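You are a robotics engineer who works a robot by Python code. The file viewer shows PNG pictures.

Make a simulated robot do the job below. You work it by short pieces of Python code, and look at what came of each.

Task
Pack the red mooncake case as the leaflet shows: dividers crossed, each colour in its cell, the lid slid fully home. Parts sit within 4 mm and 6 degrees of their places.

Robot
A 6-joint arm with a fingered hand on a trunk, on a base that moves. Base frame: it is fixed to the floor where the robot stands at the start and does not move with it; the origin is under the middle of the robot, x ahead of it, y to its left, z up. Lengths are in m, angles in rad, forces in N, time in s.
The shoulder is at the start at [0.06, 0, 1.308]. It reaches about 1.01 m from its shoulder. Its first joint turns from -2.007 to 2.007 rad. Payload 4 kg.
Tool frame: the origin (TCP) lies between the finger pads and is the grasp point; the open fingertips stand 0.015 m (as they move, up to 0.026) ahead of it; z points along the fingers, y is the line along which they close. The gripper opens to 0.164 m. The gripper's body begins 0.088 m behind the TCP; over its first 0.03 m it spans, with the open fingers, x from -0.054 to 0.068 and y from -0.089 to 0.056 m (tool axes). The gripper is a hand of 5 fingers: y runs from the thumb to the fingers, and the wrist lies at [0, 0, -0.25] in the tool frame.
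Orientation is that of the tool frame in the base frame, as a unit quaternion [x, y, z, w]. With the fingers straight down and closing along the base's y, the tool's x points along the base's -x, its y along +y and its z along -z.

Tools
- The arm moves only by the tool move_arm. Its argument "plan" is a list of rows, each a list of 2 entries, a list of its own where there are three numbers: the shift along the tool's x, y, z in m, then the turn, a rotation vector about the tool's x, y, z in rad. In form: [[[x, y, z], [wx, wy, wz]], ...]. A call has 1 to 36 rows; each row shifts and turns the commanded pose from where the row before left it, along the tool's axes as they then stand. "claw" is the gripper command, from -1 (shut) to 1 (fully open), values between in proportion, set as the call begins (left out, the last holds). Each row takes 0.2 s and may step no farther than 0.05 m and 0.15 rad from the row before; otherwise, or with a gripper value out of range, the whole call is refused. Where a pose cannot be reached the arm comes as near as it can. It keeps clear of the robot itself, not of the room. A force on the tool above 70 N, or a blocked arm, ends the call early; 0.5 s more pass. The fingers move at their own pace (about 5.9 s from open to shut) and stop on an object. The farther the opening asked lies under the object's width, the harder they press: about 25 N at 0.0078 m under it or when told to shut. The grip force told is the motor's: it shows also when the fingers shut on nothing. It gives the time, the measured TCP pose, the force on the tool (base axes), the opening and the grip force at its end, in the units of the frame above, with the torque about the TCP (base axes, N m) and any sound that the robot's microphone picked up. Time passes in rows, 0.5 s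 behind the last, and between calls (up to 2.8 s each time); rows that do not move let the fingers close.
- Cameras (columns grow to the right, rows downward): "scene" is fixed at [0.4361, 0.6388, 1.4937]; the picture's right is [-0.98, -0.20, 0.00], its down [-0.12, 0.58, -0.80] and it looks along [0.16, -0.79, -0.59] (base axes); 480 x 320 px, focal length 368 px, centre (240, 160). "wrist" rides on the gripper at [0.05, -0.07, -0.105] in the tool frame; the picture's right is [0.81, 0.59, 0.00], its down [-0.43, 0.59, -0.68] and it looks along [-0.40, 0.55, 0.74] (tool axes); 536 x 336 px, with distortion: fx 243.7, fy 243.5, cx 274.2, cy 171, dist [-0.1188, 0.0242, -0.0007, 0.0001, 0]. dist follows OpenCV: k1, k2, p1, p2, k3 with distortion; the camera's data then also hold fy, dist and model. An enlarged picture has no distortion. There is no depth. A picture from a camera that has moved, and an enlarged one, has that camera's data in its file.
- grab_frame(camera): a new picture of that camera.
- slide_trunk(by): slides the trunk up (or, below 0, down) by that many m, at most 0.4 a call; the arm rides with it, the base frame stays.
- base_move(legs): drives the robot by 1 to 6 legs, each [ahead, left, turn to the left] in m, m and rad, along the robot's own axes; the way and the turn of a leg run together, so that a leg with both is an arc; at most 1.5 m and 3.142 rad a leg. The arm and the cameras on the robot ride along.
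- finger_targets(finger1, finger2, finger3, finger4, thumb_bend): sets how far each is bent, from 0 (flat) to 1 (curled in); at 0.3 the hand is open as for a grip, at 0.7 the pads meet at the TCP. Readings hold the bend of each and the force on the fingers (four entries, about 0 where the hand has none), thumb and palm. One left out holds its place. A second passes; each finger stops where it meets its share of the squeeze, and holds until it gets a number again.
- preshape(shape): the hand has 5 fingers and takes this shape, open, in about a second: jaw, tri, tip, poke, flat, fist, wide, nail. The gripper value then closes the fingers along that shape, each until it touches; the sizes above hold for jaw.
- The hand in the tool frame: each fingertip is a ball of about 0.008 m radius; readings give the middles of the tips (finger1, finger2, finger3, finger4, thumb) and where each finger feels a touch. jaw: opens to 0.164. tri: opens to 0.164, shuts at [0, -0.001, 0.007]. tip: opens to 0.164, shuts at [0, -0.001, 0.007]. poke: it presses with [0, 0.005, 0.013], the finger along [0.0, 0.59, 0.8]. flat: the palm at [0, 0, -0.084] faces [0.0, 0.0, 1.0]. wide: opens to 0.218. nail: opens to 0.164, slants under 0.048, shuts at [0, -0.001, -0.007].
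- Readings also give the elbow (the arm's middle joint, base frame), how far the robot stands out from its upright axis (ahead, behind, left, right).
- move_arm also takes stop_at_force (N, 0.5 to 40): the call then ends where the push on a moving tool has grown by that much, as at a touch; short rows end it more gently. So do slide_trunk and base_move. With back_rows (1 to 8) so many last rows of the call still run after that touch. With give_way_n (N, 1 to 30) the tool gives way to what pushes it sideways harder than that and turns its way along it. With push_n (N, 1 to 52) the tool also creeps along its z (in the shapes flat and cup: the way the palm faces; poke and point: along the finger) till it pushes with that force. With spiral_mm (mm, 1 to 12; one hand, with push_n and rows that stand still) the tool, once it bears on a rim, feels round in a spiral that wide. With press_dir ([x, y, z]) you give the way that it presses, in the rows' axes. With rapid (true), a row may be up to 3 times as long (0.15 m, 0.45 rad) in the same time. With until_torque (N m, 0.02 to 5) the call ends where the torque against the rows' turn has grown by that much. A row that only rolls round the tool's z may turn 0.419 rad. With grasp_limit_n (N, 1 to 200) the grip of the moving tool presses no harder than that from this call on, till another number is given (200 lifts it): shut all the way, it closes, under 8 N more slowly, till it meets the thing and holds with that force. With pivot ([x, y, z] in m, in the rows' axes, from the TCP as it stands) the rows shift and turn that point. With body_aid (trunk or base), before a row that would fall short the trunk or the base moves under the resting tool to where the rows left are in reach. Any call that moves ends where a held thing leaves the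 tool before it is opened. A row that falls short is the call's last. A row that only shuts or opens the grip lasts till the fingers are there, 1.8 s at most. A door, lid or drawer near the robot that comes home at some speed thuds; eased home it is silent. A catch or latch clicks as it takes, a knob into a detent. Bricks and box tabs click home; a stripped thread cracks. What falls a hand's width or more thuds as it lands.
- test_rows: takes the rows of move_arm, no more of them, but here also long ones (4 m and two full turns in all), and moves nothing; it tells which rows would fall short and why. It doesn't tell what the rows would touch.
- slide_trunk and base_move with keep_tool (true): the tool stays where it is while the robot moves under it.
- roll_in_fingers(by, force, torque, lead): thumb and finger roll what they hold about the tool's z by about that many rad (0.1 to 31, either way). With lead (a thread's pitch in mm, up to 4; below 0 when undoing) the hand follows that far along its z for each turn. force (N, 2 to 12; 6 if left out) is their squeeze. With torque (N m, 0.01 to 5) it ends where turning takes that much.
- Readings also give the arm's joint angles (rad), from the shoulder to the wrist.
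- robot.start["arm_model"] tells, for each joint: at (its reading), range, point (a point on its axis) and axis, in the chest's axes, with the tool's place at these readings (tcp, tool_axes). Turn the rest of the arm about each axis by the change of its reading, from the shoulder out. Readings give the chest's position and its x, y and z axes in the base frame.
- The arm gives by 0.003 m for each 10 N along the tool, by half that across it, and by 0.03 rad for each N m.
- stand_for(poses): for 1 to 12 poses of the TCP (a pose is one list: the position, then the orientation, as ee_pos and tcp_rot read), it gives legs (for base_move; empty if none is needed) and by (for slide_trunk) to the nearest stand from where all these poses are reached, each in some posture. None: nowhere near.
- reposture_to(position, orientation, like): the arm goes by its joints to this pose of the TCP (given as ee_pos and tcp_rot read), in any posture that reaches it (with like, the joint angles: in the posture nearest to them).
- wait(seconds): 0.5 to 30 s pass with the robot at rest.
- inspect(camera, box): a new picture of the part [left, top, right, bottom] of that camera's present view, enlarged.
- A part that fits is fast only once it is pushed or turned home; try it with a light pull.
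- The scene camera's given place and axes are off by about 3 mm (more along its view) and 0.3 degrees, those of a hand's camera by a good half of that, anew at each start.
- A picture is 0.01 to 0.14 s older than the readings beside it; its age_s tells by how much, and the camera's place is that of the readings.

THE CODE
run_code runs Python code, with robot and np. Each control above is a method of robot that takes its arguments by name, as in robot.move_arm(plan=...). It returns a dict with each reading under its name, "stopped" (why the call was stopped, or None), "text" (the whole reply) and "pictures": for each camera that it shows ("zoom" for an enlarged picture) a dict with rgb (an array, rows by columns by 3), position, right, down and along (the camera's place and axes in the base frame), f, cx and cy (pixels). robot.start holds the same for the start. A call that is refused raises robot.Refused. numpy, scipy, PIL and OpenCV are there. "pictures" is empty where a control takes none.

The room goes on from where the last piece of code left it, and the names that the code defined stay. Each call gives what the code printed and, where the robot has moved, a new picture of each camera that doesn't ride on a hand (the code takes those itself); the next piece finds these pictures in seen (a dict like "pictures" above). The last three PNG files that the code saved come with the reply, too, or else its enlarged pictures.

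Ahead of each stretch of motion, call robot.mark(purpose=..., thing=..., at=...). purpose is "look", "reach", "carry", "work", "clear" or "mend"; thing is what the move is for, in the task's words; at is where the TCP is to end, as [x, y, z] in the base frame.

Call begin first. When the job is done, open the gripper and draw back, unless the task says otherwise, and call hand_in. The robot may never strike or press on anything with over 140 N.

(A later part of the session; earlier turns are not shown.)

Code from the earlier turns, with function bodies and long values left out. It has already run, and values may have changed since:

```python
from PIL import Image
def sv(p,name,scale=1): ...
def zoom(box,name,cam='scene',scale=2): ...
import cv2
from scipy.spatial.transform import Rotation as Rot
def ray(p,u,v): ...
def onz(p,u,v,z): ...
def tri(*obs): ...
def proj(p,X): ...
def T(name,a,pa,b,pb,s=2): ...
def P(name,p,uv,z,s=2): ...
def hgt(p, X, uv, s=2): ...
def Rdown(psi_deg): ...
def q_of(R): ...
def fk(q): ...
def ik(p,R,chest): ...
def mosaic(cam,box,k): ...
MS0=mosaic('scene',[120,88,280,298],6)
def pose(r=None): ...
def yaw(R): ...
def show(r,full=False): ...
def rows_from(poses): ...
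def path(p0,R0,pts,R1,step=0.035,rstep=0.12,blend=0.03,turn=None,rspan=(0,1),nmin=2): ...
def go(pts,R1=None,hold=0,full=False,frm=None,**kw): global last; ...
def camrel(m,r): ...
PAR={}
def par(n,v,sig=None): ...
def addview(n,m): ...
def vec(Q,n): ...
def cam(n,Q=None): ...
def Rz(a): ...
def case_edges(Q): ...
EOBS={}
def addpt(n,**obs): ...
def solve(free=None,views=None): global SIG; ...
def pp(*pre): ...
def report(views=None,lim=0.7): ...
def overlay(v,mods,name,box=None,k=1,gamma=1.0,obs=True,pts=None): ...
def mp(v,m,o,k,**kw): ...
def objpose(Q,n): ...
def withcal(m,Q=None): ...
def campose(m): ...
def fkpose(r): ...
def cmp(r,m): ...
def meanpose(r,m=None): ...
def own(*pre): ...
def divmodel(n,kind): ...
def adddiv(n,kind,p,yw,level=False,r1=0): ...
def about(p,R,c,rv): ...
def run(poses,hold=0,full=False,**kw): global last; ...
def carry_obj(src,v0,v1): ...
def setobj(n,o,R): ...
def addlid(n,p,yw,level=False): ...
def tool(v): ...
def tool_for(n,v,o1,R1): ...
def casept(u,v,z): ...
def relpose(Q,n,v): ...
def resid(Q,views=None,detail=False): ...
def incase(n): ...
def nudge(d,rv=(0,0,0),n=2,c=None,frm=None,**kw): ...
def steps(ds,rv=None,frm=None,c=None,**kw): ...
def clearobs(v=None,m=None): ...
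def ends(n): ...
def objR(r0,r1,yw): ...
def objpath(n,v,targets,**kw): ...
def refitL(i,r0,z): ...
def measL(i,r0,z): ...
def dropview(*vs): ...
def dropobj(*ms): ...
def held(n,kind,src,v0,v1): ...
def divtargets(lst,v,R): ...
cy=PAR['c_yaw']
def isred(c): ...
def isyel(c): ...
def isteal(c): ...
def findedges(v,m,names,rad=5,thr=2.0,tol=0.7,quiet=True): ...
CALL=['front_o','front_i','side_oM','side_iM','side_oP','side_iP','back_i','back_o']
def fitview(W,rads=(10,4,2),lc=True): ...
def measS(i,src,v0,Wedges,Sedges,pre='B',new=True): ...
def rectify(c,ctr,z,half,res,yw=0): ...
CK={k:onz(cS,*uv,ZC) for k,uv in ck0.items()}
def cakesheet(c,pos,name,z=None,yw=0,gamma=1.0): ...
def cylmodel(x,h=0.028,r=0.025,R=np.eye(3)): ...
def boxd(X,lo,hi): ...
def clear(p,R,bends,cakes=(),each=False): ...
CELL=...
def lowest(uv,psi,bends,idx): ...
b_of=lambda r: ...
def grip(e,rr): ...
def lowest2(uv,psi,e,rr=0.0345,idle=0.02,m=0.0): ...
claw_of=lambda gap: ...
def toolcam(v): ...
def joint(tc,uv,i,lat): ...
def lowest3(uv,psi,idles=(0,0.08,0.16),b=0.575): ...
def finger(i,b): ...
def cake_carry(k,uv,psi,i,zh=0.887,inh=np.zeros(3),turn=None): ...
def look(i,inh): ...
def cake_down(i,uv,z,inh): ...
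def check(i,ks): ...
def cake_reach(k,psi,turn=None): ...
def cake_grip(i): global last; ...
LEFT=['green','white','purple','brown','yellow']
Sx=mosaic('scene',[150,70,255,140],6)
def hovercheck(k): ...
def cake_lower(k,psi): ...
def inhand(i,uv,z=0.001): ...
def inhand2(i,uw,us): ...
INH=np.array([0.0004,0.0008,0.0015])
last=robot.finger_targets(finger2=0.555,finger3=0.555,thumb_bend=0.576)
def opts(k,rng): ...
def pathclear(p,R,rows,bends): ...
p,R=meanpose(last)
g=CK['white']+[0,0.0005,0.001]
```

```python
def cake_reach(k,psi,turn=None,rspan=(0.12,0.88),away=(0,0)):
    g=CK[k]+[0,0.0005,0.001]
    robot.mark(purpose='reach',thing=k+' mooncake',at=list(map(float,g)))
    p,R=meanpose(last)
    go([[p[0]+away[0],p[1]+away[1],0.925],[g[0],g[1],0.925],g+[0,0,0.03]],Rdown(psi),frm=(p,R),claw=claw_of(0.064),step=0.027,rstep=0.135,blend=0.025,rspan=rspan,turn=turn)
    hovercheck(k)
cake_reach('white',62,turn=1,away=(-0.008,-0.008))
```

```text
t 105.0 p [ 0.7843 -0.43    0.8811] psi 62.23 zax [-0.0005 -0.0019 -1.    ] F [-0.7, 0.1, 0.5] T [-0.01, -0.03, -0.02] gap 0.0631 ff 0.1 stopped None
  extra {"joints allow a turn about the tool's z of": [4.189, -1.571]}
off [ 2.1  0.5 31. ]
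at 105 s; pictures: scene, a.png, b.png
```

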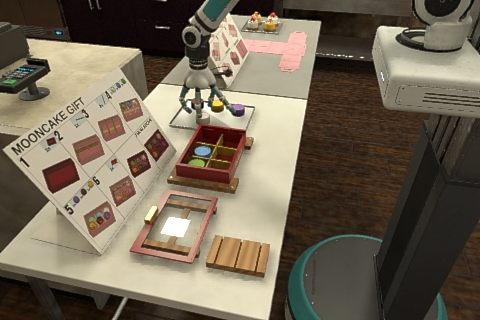

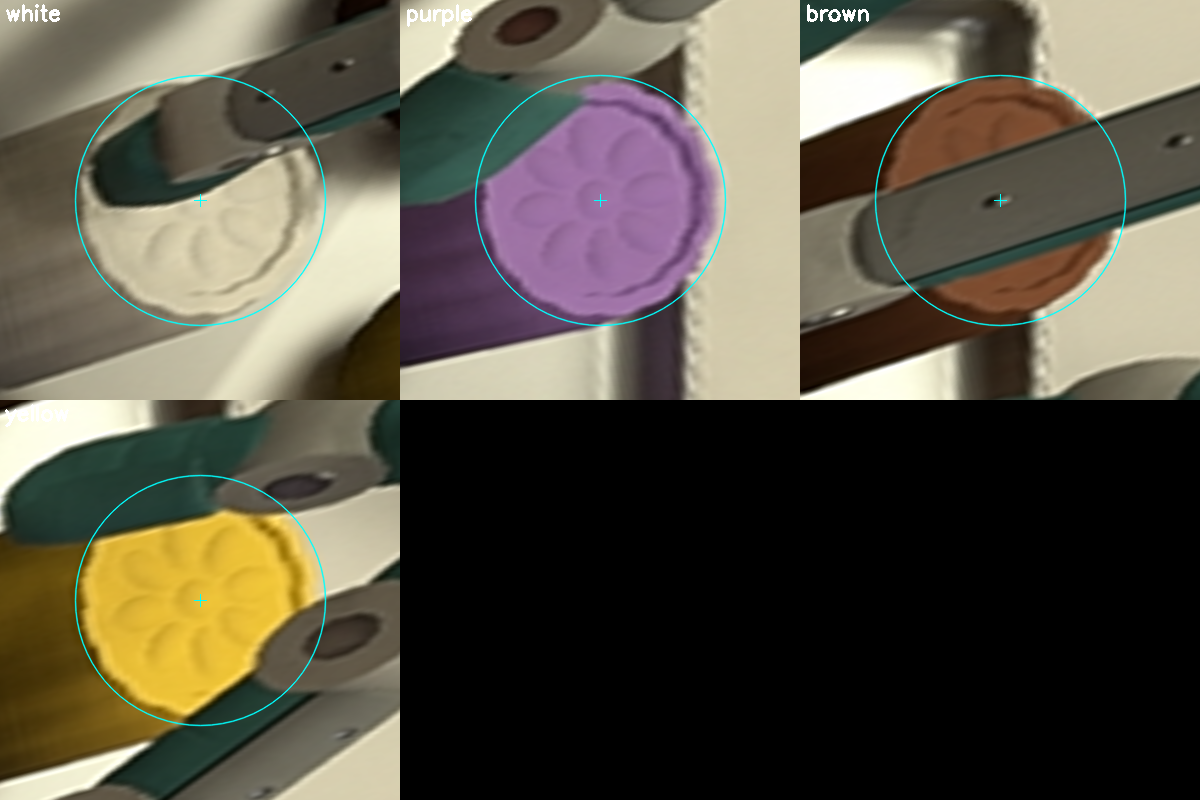

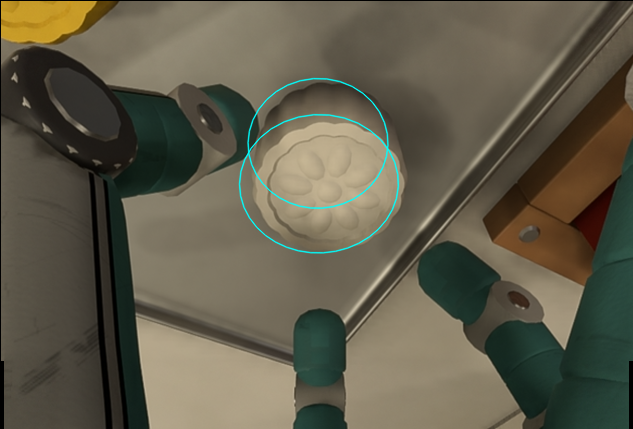

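```python
for k in LEFT: CK[k]=CK[k]+[-0.0007,0.0012,0.0004]
cake_lower('white',62)
if last['stopped'] is None:
    cake_grip(37);dropview('W37','S37')
    if min(np.array(last['finger forces'])[[1,2,4]])>0.6:
        LEFT.remove('white');INH=np.array([0.0,0.0008,0.0015])
        cake_carry('white',(0.034,-0.0685),133.6,38,zh=0.893,inh=INH)
```

```text
t 106.7 p [ 0.7823 -0.4275  0.8483] psi 62.23 zax [ 0.0044  0.001  -1.    ] F [0.4, 0.4, -1.0] T [-0.02, 0.03, 0.0] gap 0.0631 ff 0.0 stopped None
  bend [0.0, 0.55, 0.54, 0.0, 0.54] forces [0.0, 0.0, 0.0, 0.0, 0.1, 0.1] 
  tips [[0.1112, -0.0363, -0.0094], [0.0227, 0.0311, 0.0064], [-0.0226, 0.032, 0.007], [-0.1125, -0.0373, -0.0112], [-0.0001, -0.0396, 0.0069]] 
  q [0.222, 1.208, 0.0, 1.271, 0.003, 0.658, -1.314]
  extra {"joints allow a turn about the tool's z of": [4.189, -1.571]}
off [ 0.4  1.1 -2. ]
t 108.0 p [ 0.7822 -0.4274  0.8485] psi 62.23 zax [ 0.0048  0.0029 -1.    ] F [-0.4, 0.1, 0.4] T [0.03, -0.01, -0.03] gap 0.0977 ff 3.5 stopped None
  bend [0.0, 0.58, 0.58, 0.0, 0.6] forces [0.0, 2.0, 1.6, 0.0, 2.9, 0.0] 
  tips [[0.1112, -0.0363, -0.0094], [0.0187, 0.0258, 0.0081], [-0.0198, 0.0258, 0.0082], [-0.1125, -0.0373, -0.0112], [-0.0006, -0.0289, 0.0073]] 
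  q [0.222, 1.208, 0.0, 1.271, 0.003, 0.658, -1.314]
  extra {'mean force': [0.17, 0.06, 0.07], 'touch': [None, [0.016, 0.0201, 0.008], [-0.0148, 0.0213, 0.0079], None, [0.001, -0.0231, 0.007]]}
t 111.5 p [ 0.7202 -0.2888  0.8945] psi 133.07 zax [ 0.0019  0.0007 -1.    ] F [0.5, 0.8, -1.1] T [0.04, 0.01, -0.04] gap 0.0977 ff 5.7 stopped None
  bend [0.0, 0.58, 0.58, 0.09, 0.6] forces [0.0, 3.0, 2.9, 0.0, 4.8, 0.0] 
  tips [[0.1112, -0.0363, -0.0094], [0.0187, 0.0258, 0.0081], [-0.0198, 0.0258, 0.0082], [-0.1103, -0.0366, -0.0093], [0.0005, -0.0278, 0.0062]] 
  q [-0.002, 0.965, 0.0, 1.655, 0.002, 0.518, -2.328]
  extra {'touch': [None, [0.0163, 0.0202, 0.0072], [-0.015, 0.0216, 0.0074], None, [0.0012, -0.0213, 0.0067]], "joints allow a turn about the tool's z of": [5.236, -0.698]}
cost 160.3 n 210
cost 231.9 n 399
cost 117.5 n 315
tool in case [ 33.9 -67.2 893.5] cake [ 33.3 -66.6 892. ] read [ 34.2 -67.6 895. ]
at 112 s; pictures: scene, a.png, b.png
```

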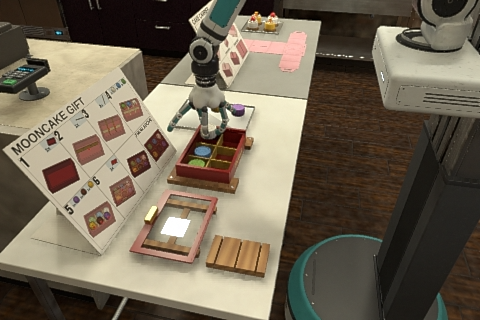

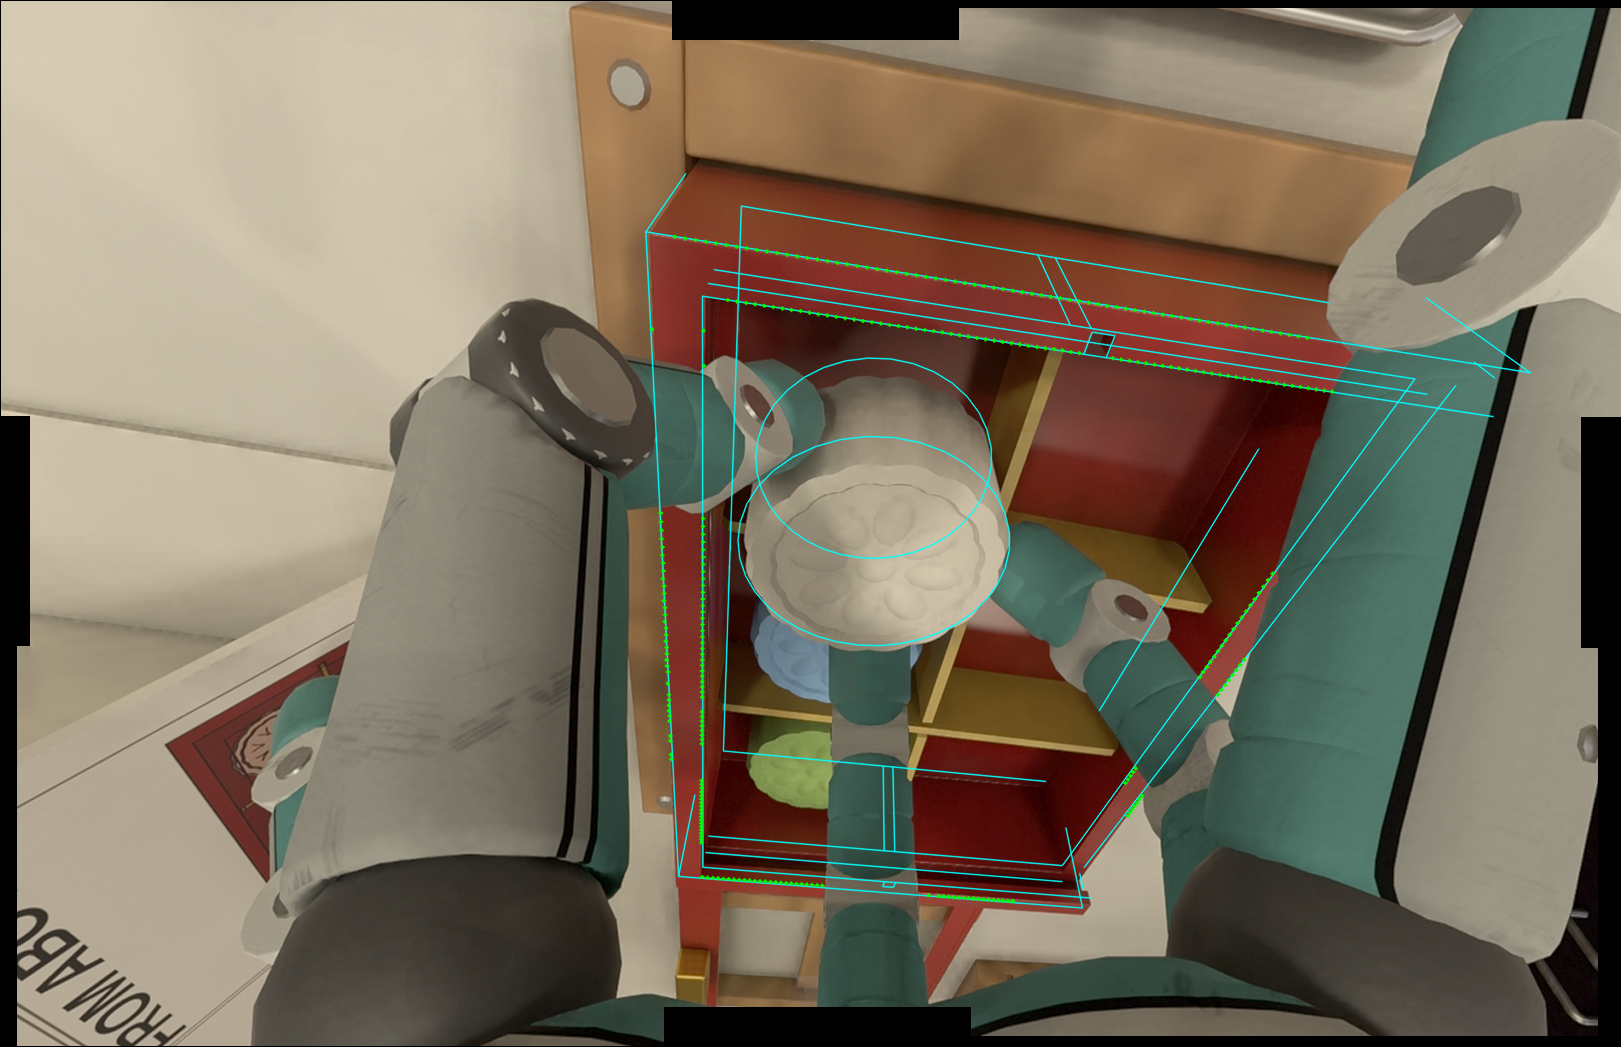

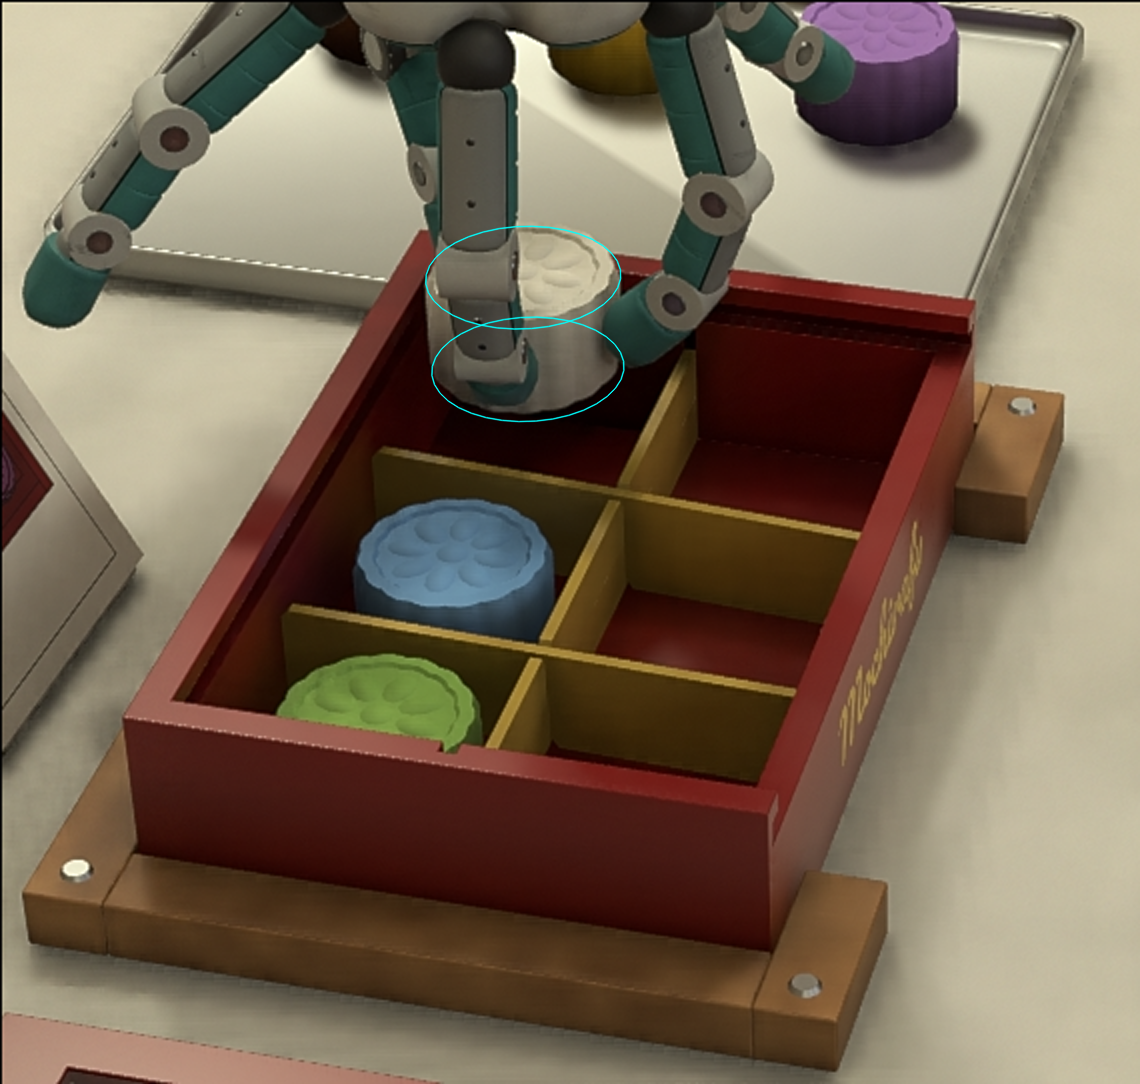

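```python
def fitview(W,rads=(10,5,2),lc=False):
    best=None
    for skip in(None,'side_oP','side_oM','front_o','back_o'):
        clearobs(W,'case')
        for k in PAR:
            if k.startswith(W+'_'): PAR[k]=0.
        import io,contextlib
        with contextlib.redirect_stdout(io.StringIO()):
            for rad in (rads[0],)+tuple(rads[1:]):
                es=[e for e in(CALL if rad<6 else ['front_o','side_oM','side_oP','back_o']) if rad<3 or skip is None or e not in(skip,skip.replace('_o','_i'))]
                findedges(W,'case',es,rad);solve(own(W),[W])
        r=np.concatenate(list(resid(PAR,[W],True).values()));sc=(np.abs(r)<1.0).sum()
        if best is None or sc>best[0]: best=(sc,len(r),{k:PAR[k] for k in PAR if k.startswith(W+'_')},{k:x for k,x in EOBS.items() if k[0]==W and k[1]=='case'})
    clearobs(W,'case');PAR.update(best[2]);EOBS.update(best[3]);print('fit',best[:2])
fitview('W38');pp('W38')
h=inhand2(38,(877,567),(524,272));p,R=tool('W38');print(np.round(1e3*Rz(-cy)@(p-casept(0,0,0)),1))
overlay('W38',['case'],'a.png',gamma=0.7)
```

```text
fit (np.int64(461), 469)
W38_t0=-0.0002(0.2)  W38_r0=0.0004(0.8)  W38_t1=-0.0013(0.2)  W38_r1=-0.0002(0.9)  W38_t2=0.0006(0.2)  W38_r2=-0.0003(0.7)
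in hand [-0.      0.0022 -0.0008] [0.0002 0.0002] case [ 32.9 -65.5 894.1]
[ 34.4 -67.1 893.4]
at 112 s; pictures: a.png
```

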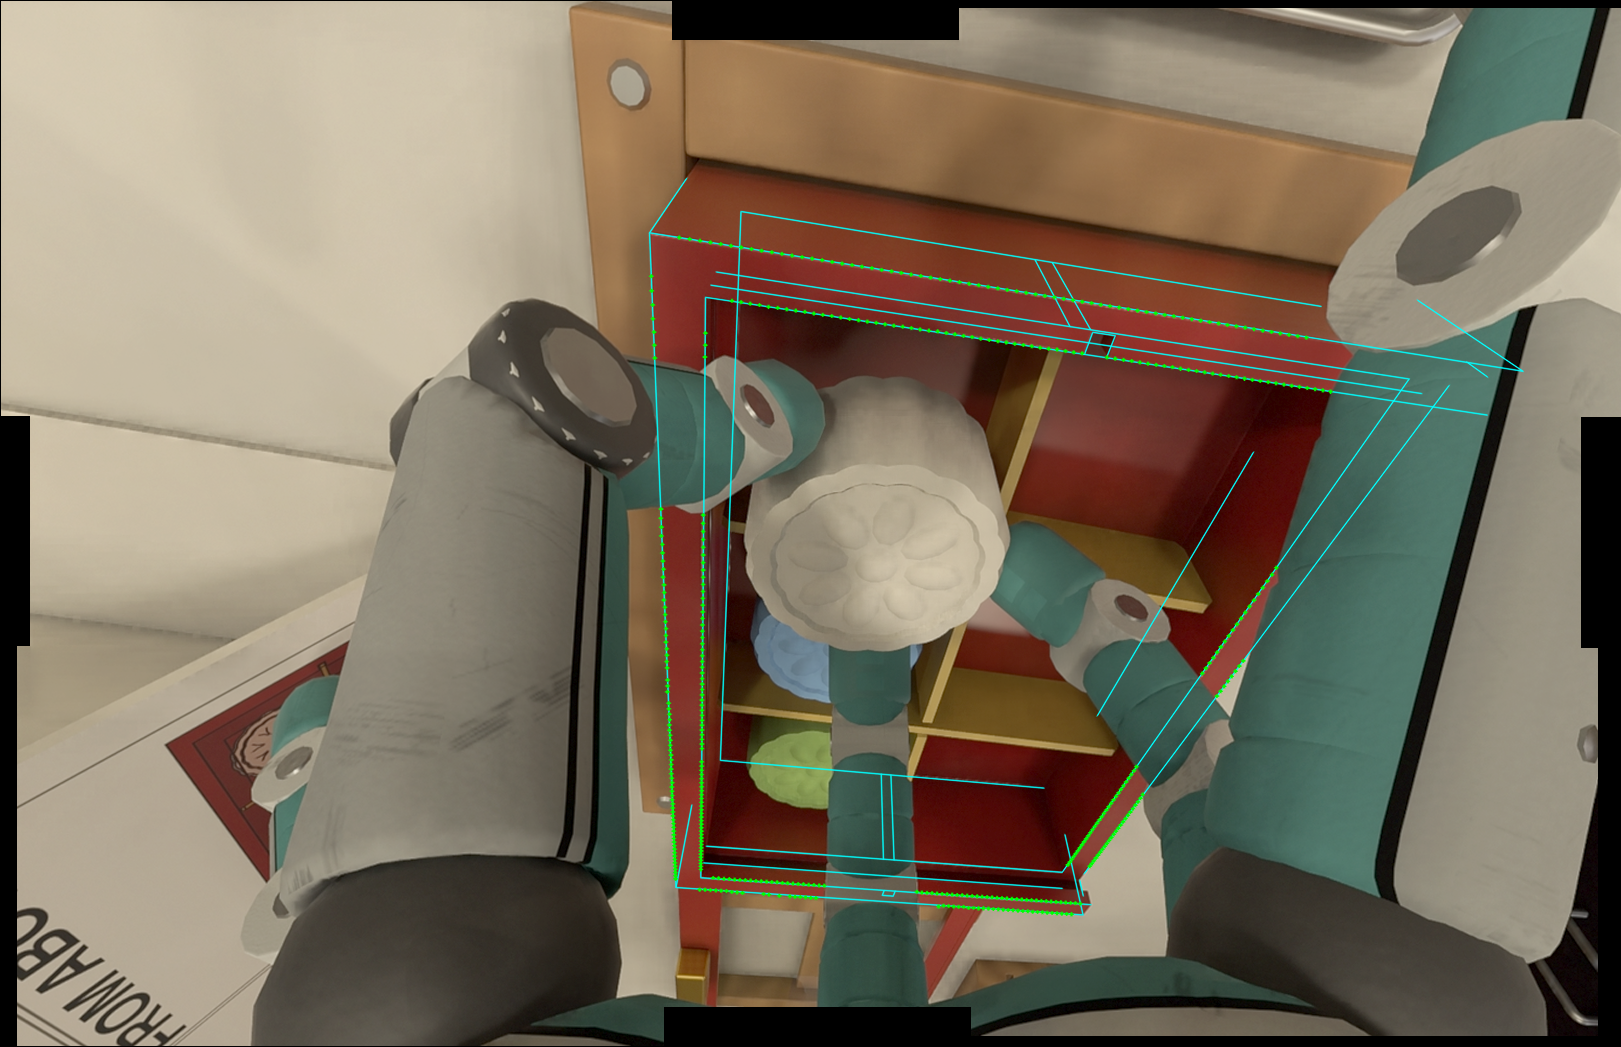

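```python
INH=np.array([0.0,0.0022,-0.0008])
cake_down(38,(0.0335,-0.0678),0.8808,INH)
look(39,INH)
```

```text
clear [49.7 14.3 14.3 11.9  3.6] [49.7 14.2 14.2 11.9 -1. ]
t 112.6 p [ 0.721  -0.2918  0.8825] psi 133.07 zax [ 0.  0. -1.] F [0.0, -0.3, 0.0] T [0.0, 0.0, 0.0] gap 0.0977 ff 5.0 stopped None
  extra {'touch': [None, [0.0164, 0.0197, 0.0069], [-0.0146, 0.0212, 0.0074], None, [0.0011, -0.0222, 0.0064]], "joints allow a turn about the tool's z of": [5.236, -0.698]}
fit (np.int64(455), 455)
tool in case [ 35.  -70.4 882.8] cake [ 33.5 -68.9 883.6] read [ 34.7 -70.5 883.7]
at 113 s; pictures: scene, a.png, b.png
```

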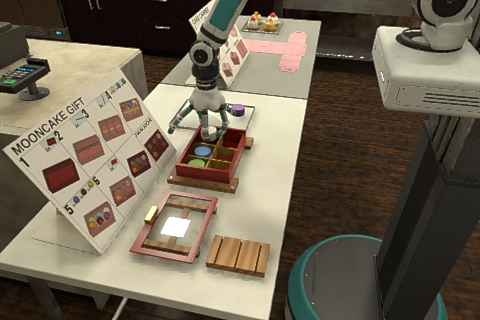

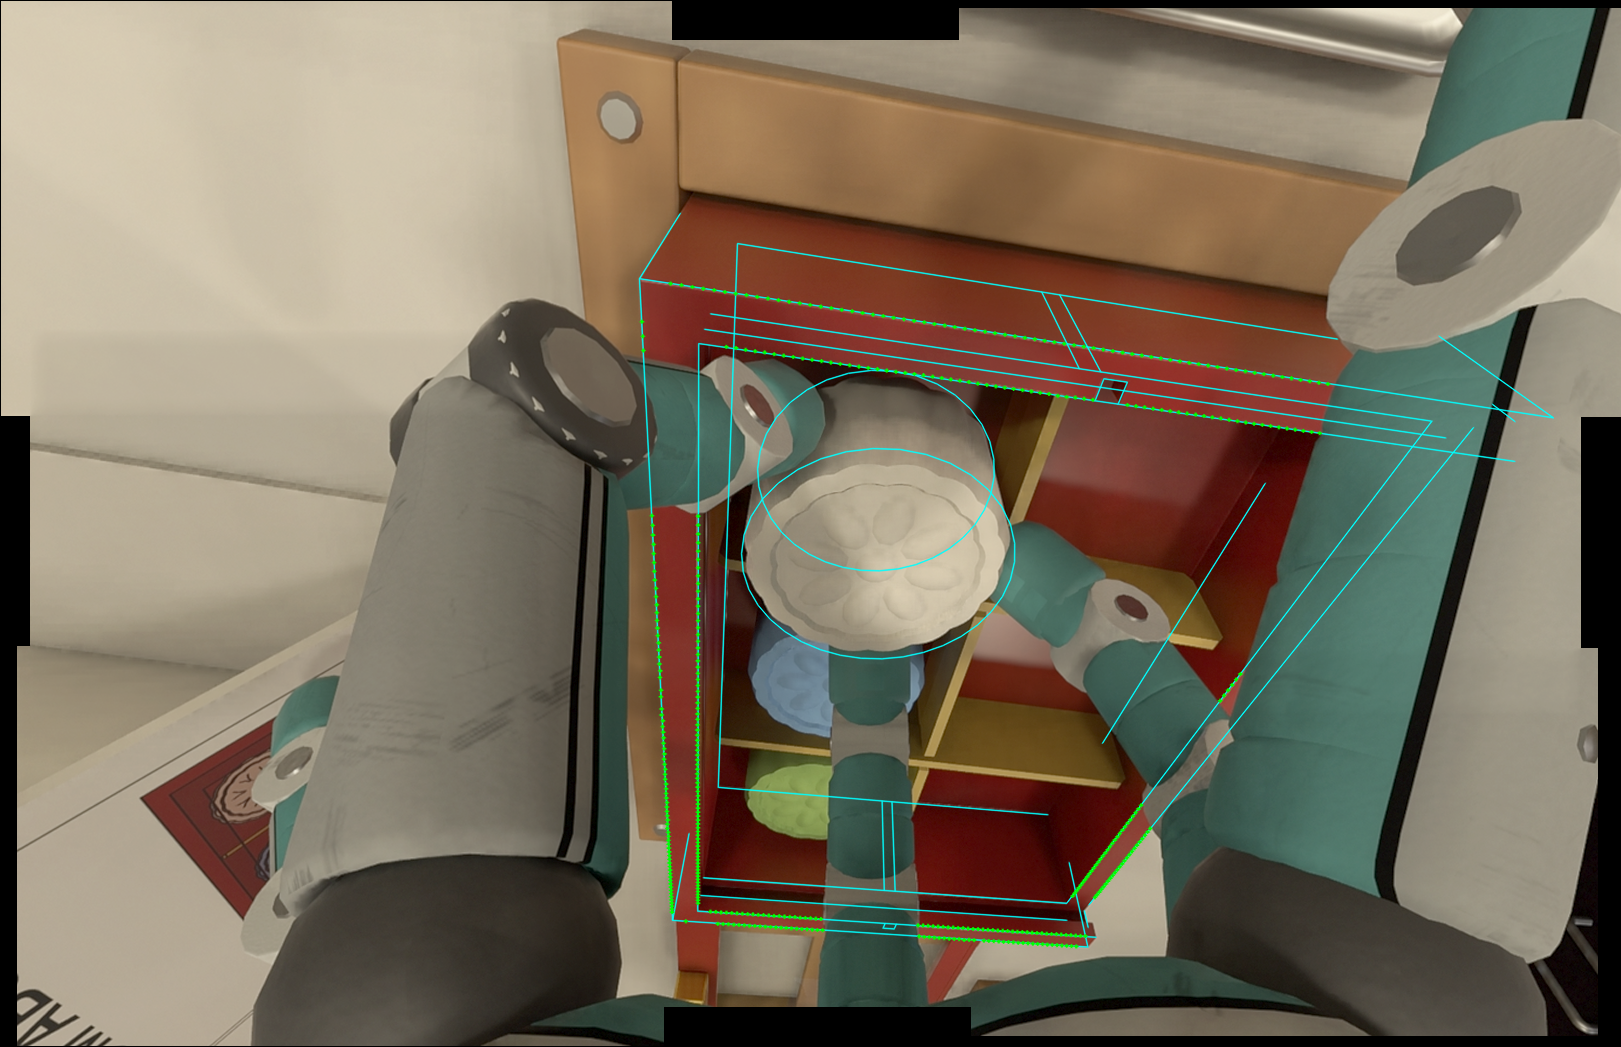

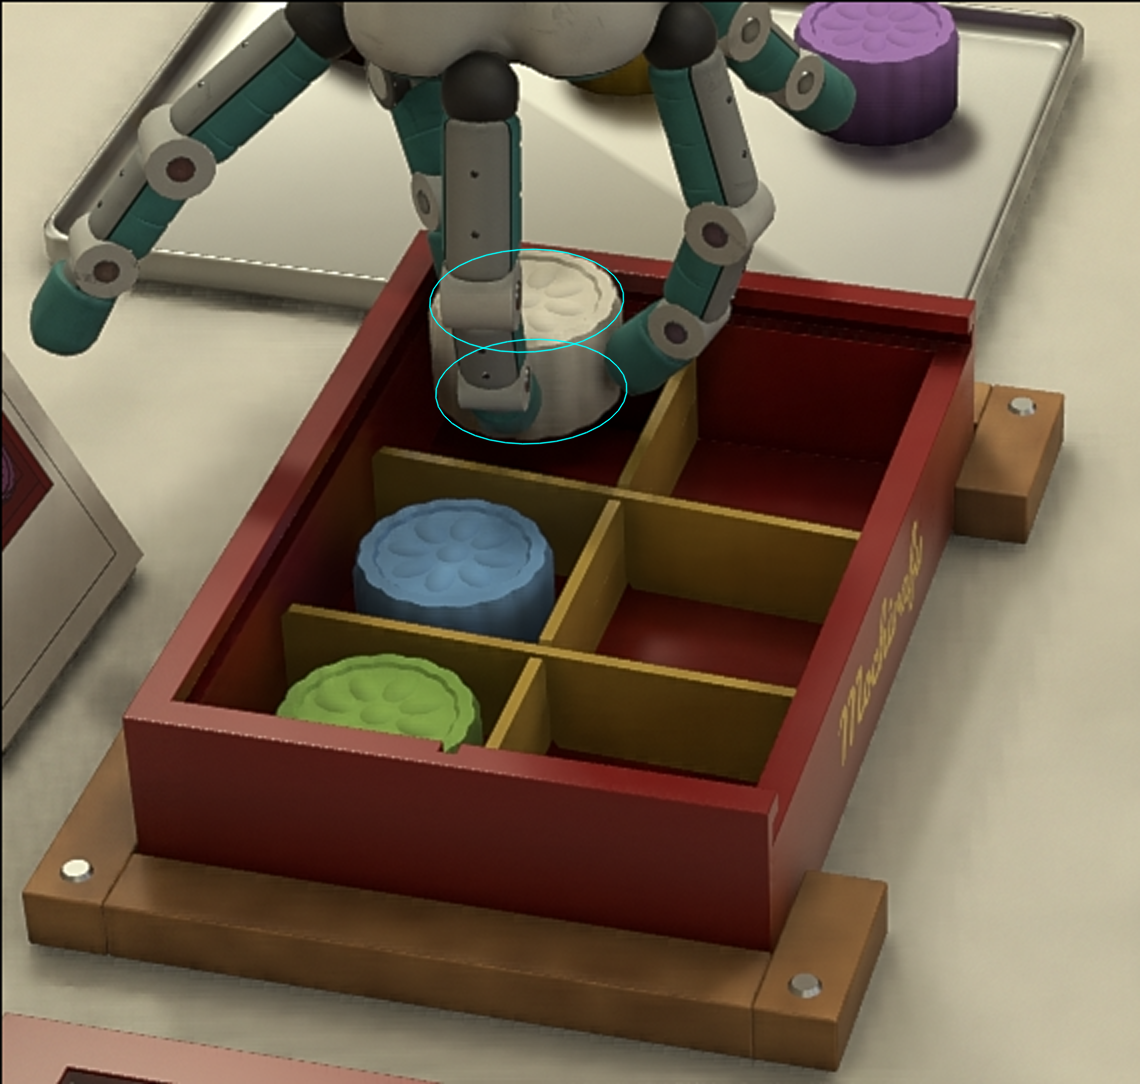

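```python
robot.mark(purpose='clear',thing='white mooncake',at=[0.721,-0.29,0.92])
last=robot.finger_targets(finger2=0.555,finger3=0.555,thumb_bend=0.576);show(last,True)
dropview('W38','S38','W39','S39');check(40,['green','blue','white'])
```

```text
t 113.8 p [ 0.7215 -0.2912  0.8809] psi 133.18 zax [ 0.0026 -0.0011 -1.    ] F [-0.7, 2.7, 0.5] T [-0.02, -0.02, 0.0] gap 0.0976 ff 0.9 stopped None
  bend [0.0, 0.55, 0.55, 0.0, 0.58] forces [0.0, 0.0, 0.1, 0.0, 1.8, 0.0] 
  tips [[0.1112, -0.0363, -0.0094], [0.0222, 0.0305, 0.0076], [-0.0212, 0.0309, 0.0067], [-0.1128, -0.0368, -0.0103], [-0.0001, -0.033, 0.0068]] 
  q [0.003, 0.993, 0.0, 1.639, 0.002, 0.504, -2.334]
  extra {'mean force': [-0.19, 0.72, 0.02], 'touch': [None, None, None, None, [0.0052, -0.0409, 0.0085]]}
fit (np.int64(454), 455)
at 114 s; pictures: scene, a.png
```

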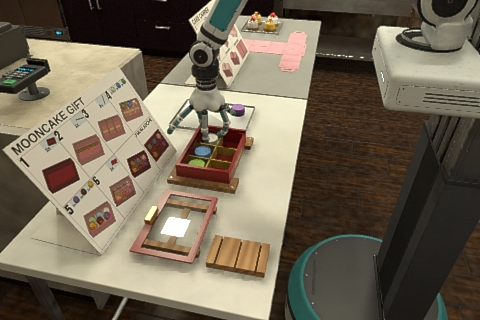

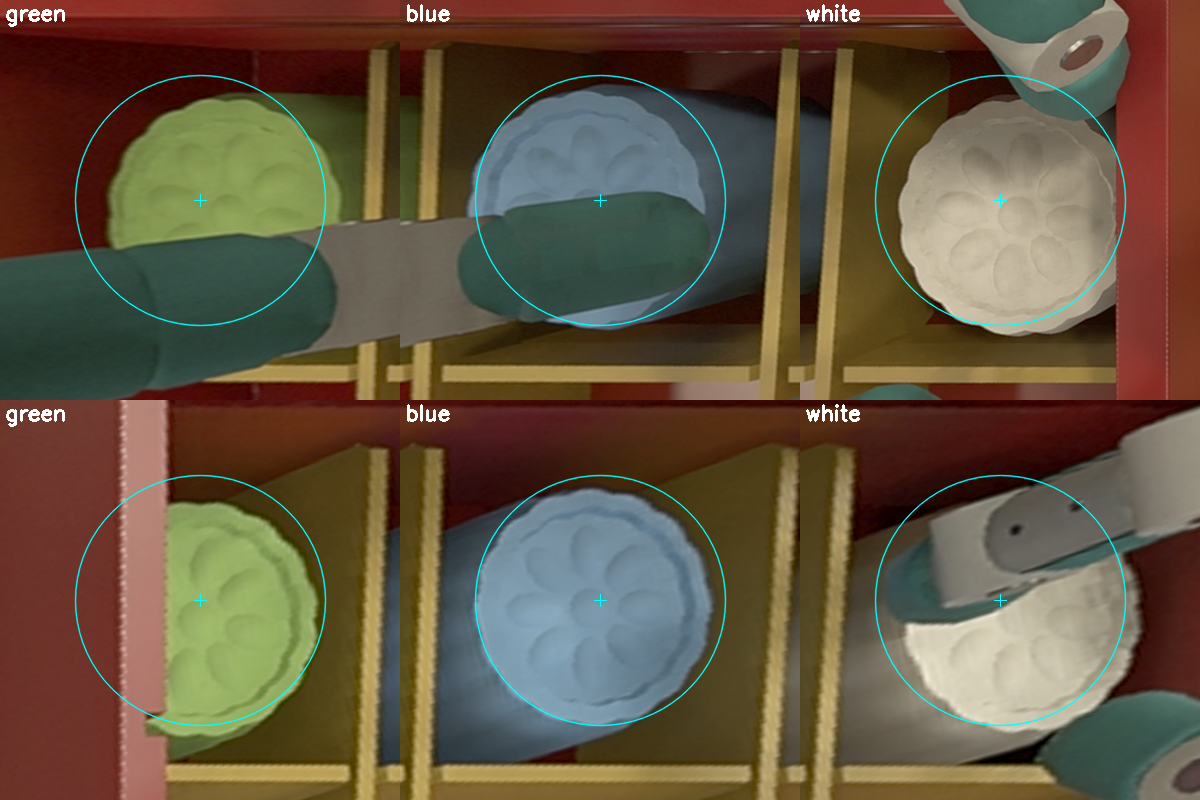

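```python
def sheetpt(k,uv,z=0.8522): return casept(CELL[k][0]-(uv[1]-200)*0.0002,CELL[k][1]-(uv[0]-200)*0.0002,z)
def trisheet(k,i,uw,us):
    W,S=cam(f'W{i}'),cam(f'S{i}');X,e=tri((W,*proj(W,sheetpt(k,uw))[0]),(S,*proj(S,sheetpt(k,us))[0]))
    d=Rz(-cy)@(X-casept(*CELL[k],0));print(k,np.round(1e3*d,1),np.round(e,4));return d
trisheet('green',40,(224.5,215),(201,219.5));trisheet('blue',40,(186,206),(194,207));trisheet('white',40,(217,215),(222,214))
ims=[]
for m,ctr,sc in((MS0,(372,178),1),(Sx,(237,258),1)):
    x,y=ctr;ims.append(cv2.resize(m['rgb'][y-60:y+60,x-60:x+60],None,fx=4,fy=4,interpolation=cv2.INTER_CUBIC))
Image.fromarray(np.hstack(ims)).save('b.png')
overlay('W40',[],'a.png',box=(600,300,1250,1000),k=1.5,gamma=0.7)
p,R=tool('W40');print(np.round(1e3*Rz(-cy)@(p-casept(0,0,0)),1))
for k,d in(('white',(-0.003,-0.004)),('green',(-0.003,-0.002))):
    for ps in(133,120,105,90,75,60,45):
        print(k,ps,np.round(1e3*clear(casept(CELL[k][0]+d[0],CELL[k][1]+d[1],0.865),Rdown(ps),[0,0.675,0.675,0,0.675],each=True),1))
```

```text
green [ -3.2  -2.2 850.6] [0. 0.]
blue [ -1.4   2.  852.8] [0.0003 0.0003]
white [ -3.   -3.7 852.7] [0. 0.]
[ 35.3 -69.8 882. ]
white 133 [42.   5.6  8.8  4.6  1.2]
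white 120 [33.1  6.4  8.7 17.4 -2.2]
white 105 [16.7  8.2  9.4 43.4 -4.3]
white 90 [-4.3 11.   6.2 41.3 -4.9]
white 75 [ 8.5  9.6 -0.4 35.5 -4.5]
white 60 [ 7.6  8.8 -4.5 34.9 -2.7]
white 45 [ 5.5  8.8 -6.5 41.7  0.9]
green 133 [15.1  5.6 -7.6 12.   7.2]
green 120 [17.2  6.4 -7.8  2.8 11.8]
green 105 [ 5.6  3.9 -6.  -1.6 10.4]
green 90 [ 5.8 -2.3 -3.1  1.   9.8]
green 75 [ 8.5 -5.4 -0.4 10.4 10.2]
green 60 [ 7.3 -7.7 -4.5 21.5 11.5]
green 45 [-1.1 -7.6 -6.5  2.6 13.3]
at 114 s; pictures: b.png, a.png
```

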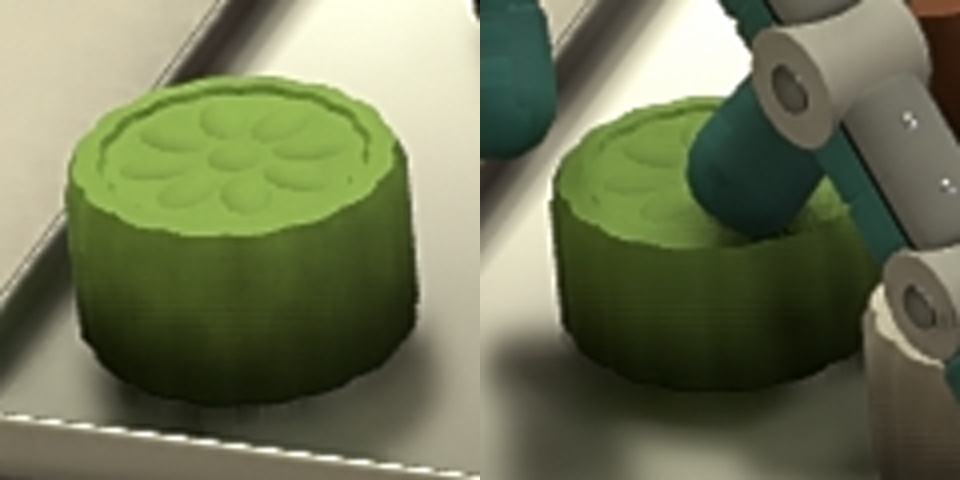

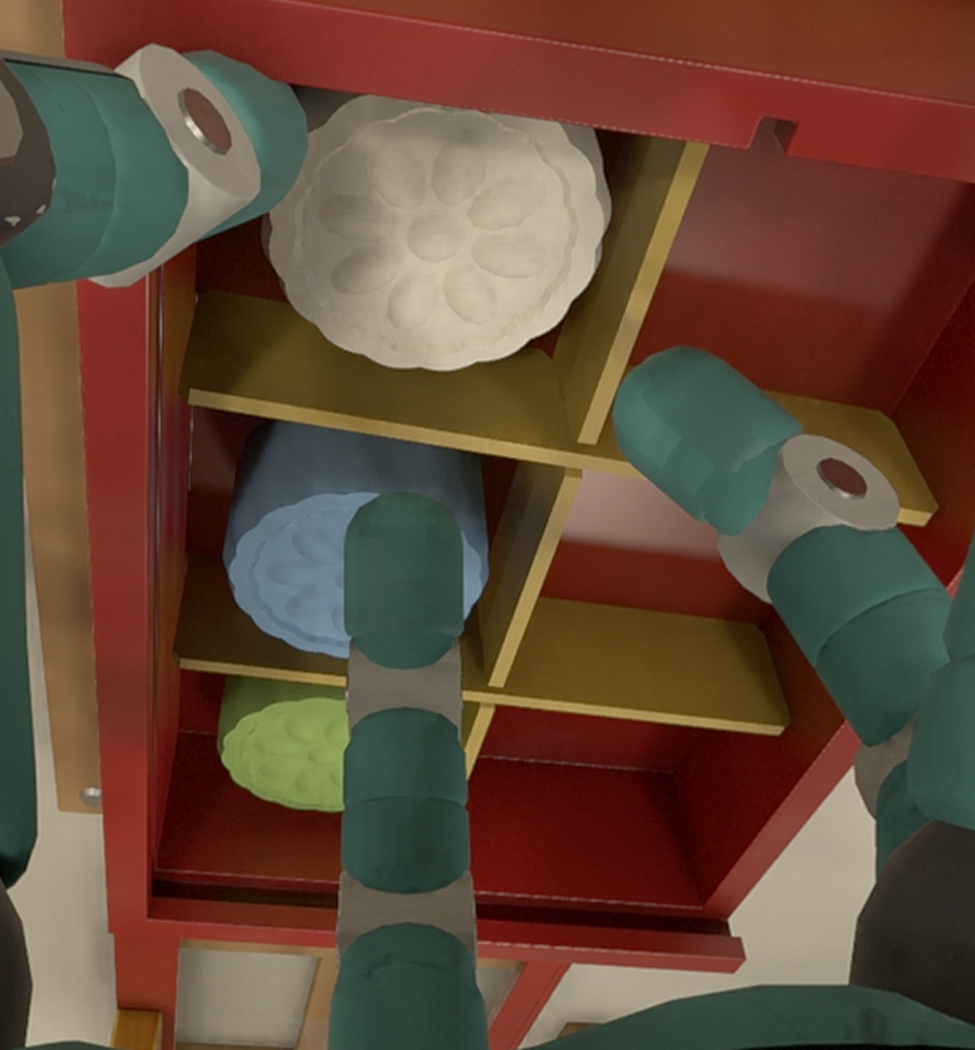

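```python
robot.mark(purpose='mend',thing='white mooncake',at=list(map(float,casept(0.029,-0.064,0.867))))
p0,R0=tool('W40');dropview('W40','S40')
last=robot.finger_targets(finger2=0.68,finger3=0.68,thumb_bend=0.68);show(last,True)
t0=casept(0.0316,-0.0727,0.871)+R0[:,1]*0.007
print(np.round(1e3*clear(t0-[0,0,0.005],R0,[0,0.68,0.68,0,0.68],each=True),1))
go([t0+[0,0,0.007],t0],frm=(p0,R0),step=0.006,blend=0.005,full=True)
look(41,np.array([0,0,0.015]))
```

```text
t 115.1 p [ 0.7207 -0.2924  0.8822] psi 133.07 zax [ 0.0026 -0.0011 -1.    ] F [0.8, 0.0, -0.2] T [0.01, 0.01, -0.03] gap 0.0978 ff 0.1 stopped None
  bend [0.0, 0.58, 0.58, 0.0, 0.6] forces [0.1, 0.0, 0.1, 0.1, 0.1, 0.0] 
  tips [[0.1112, -0.0363, -0.0094], [0.0187, 0.0251, 0.0089], [-0.0171, 0.0247, 0.0088], [-0.1128, -0.0368, -0.0103], [0.0001, -0.0313, 0.0079]] 
  q [0.003, 0.993, 0.0, 1.639, 0.002, 0.504, -2.334]
  extra {'mean force': [-0.31, 0.4, 0.09]}
[38.8  4.4  7.7  9.9  6.5]
t 117.1 p [ 0.7137 -0.2911  0.8724] psi 133.07 zax [ 0.0026 -0.0011 -1.    ] F [0.5, 0.9, 3.3] T [-0.06, -0.04, 0.01] gap 0.0979 ff 4.3 stopped None
  bend [0.0, 0.64, 0.64, 0.0, 0.61] forces [0.0, 2.2, 1.8, 0.0, 4.3, 0.1] 
  tips [[0.1112, -0.0363, -0.0094], [0.0117, 0.0151, 0.0094], [-0.0117, 0.0142, 0.0095], [-0.1128, -0.0368, -0.0103], [0.0001, -0.0313, 0.0093]] 
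  q [0.0, 1.005, 0.0, 1.658, 0.002, 0.473, -2.328]
  extra {'touch': [None, [0.0134, 0.0117, 0.0167], [-0.0118, 0.0135, 0.0172], None, [0.0025, -0.0347, 0.0145]], "joints allow a turn about the tool's z of": [5.236, -0.698]}
fit (np.int64(352), 352)
tool in case [ 25.9 -67.3 871. ] cake [ 25.9 -67.3 856. ] read [ 27.2 -69.5 872.8]
at 117 s; pictures: scene, a.png, b.png
```

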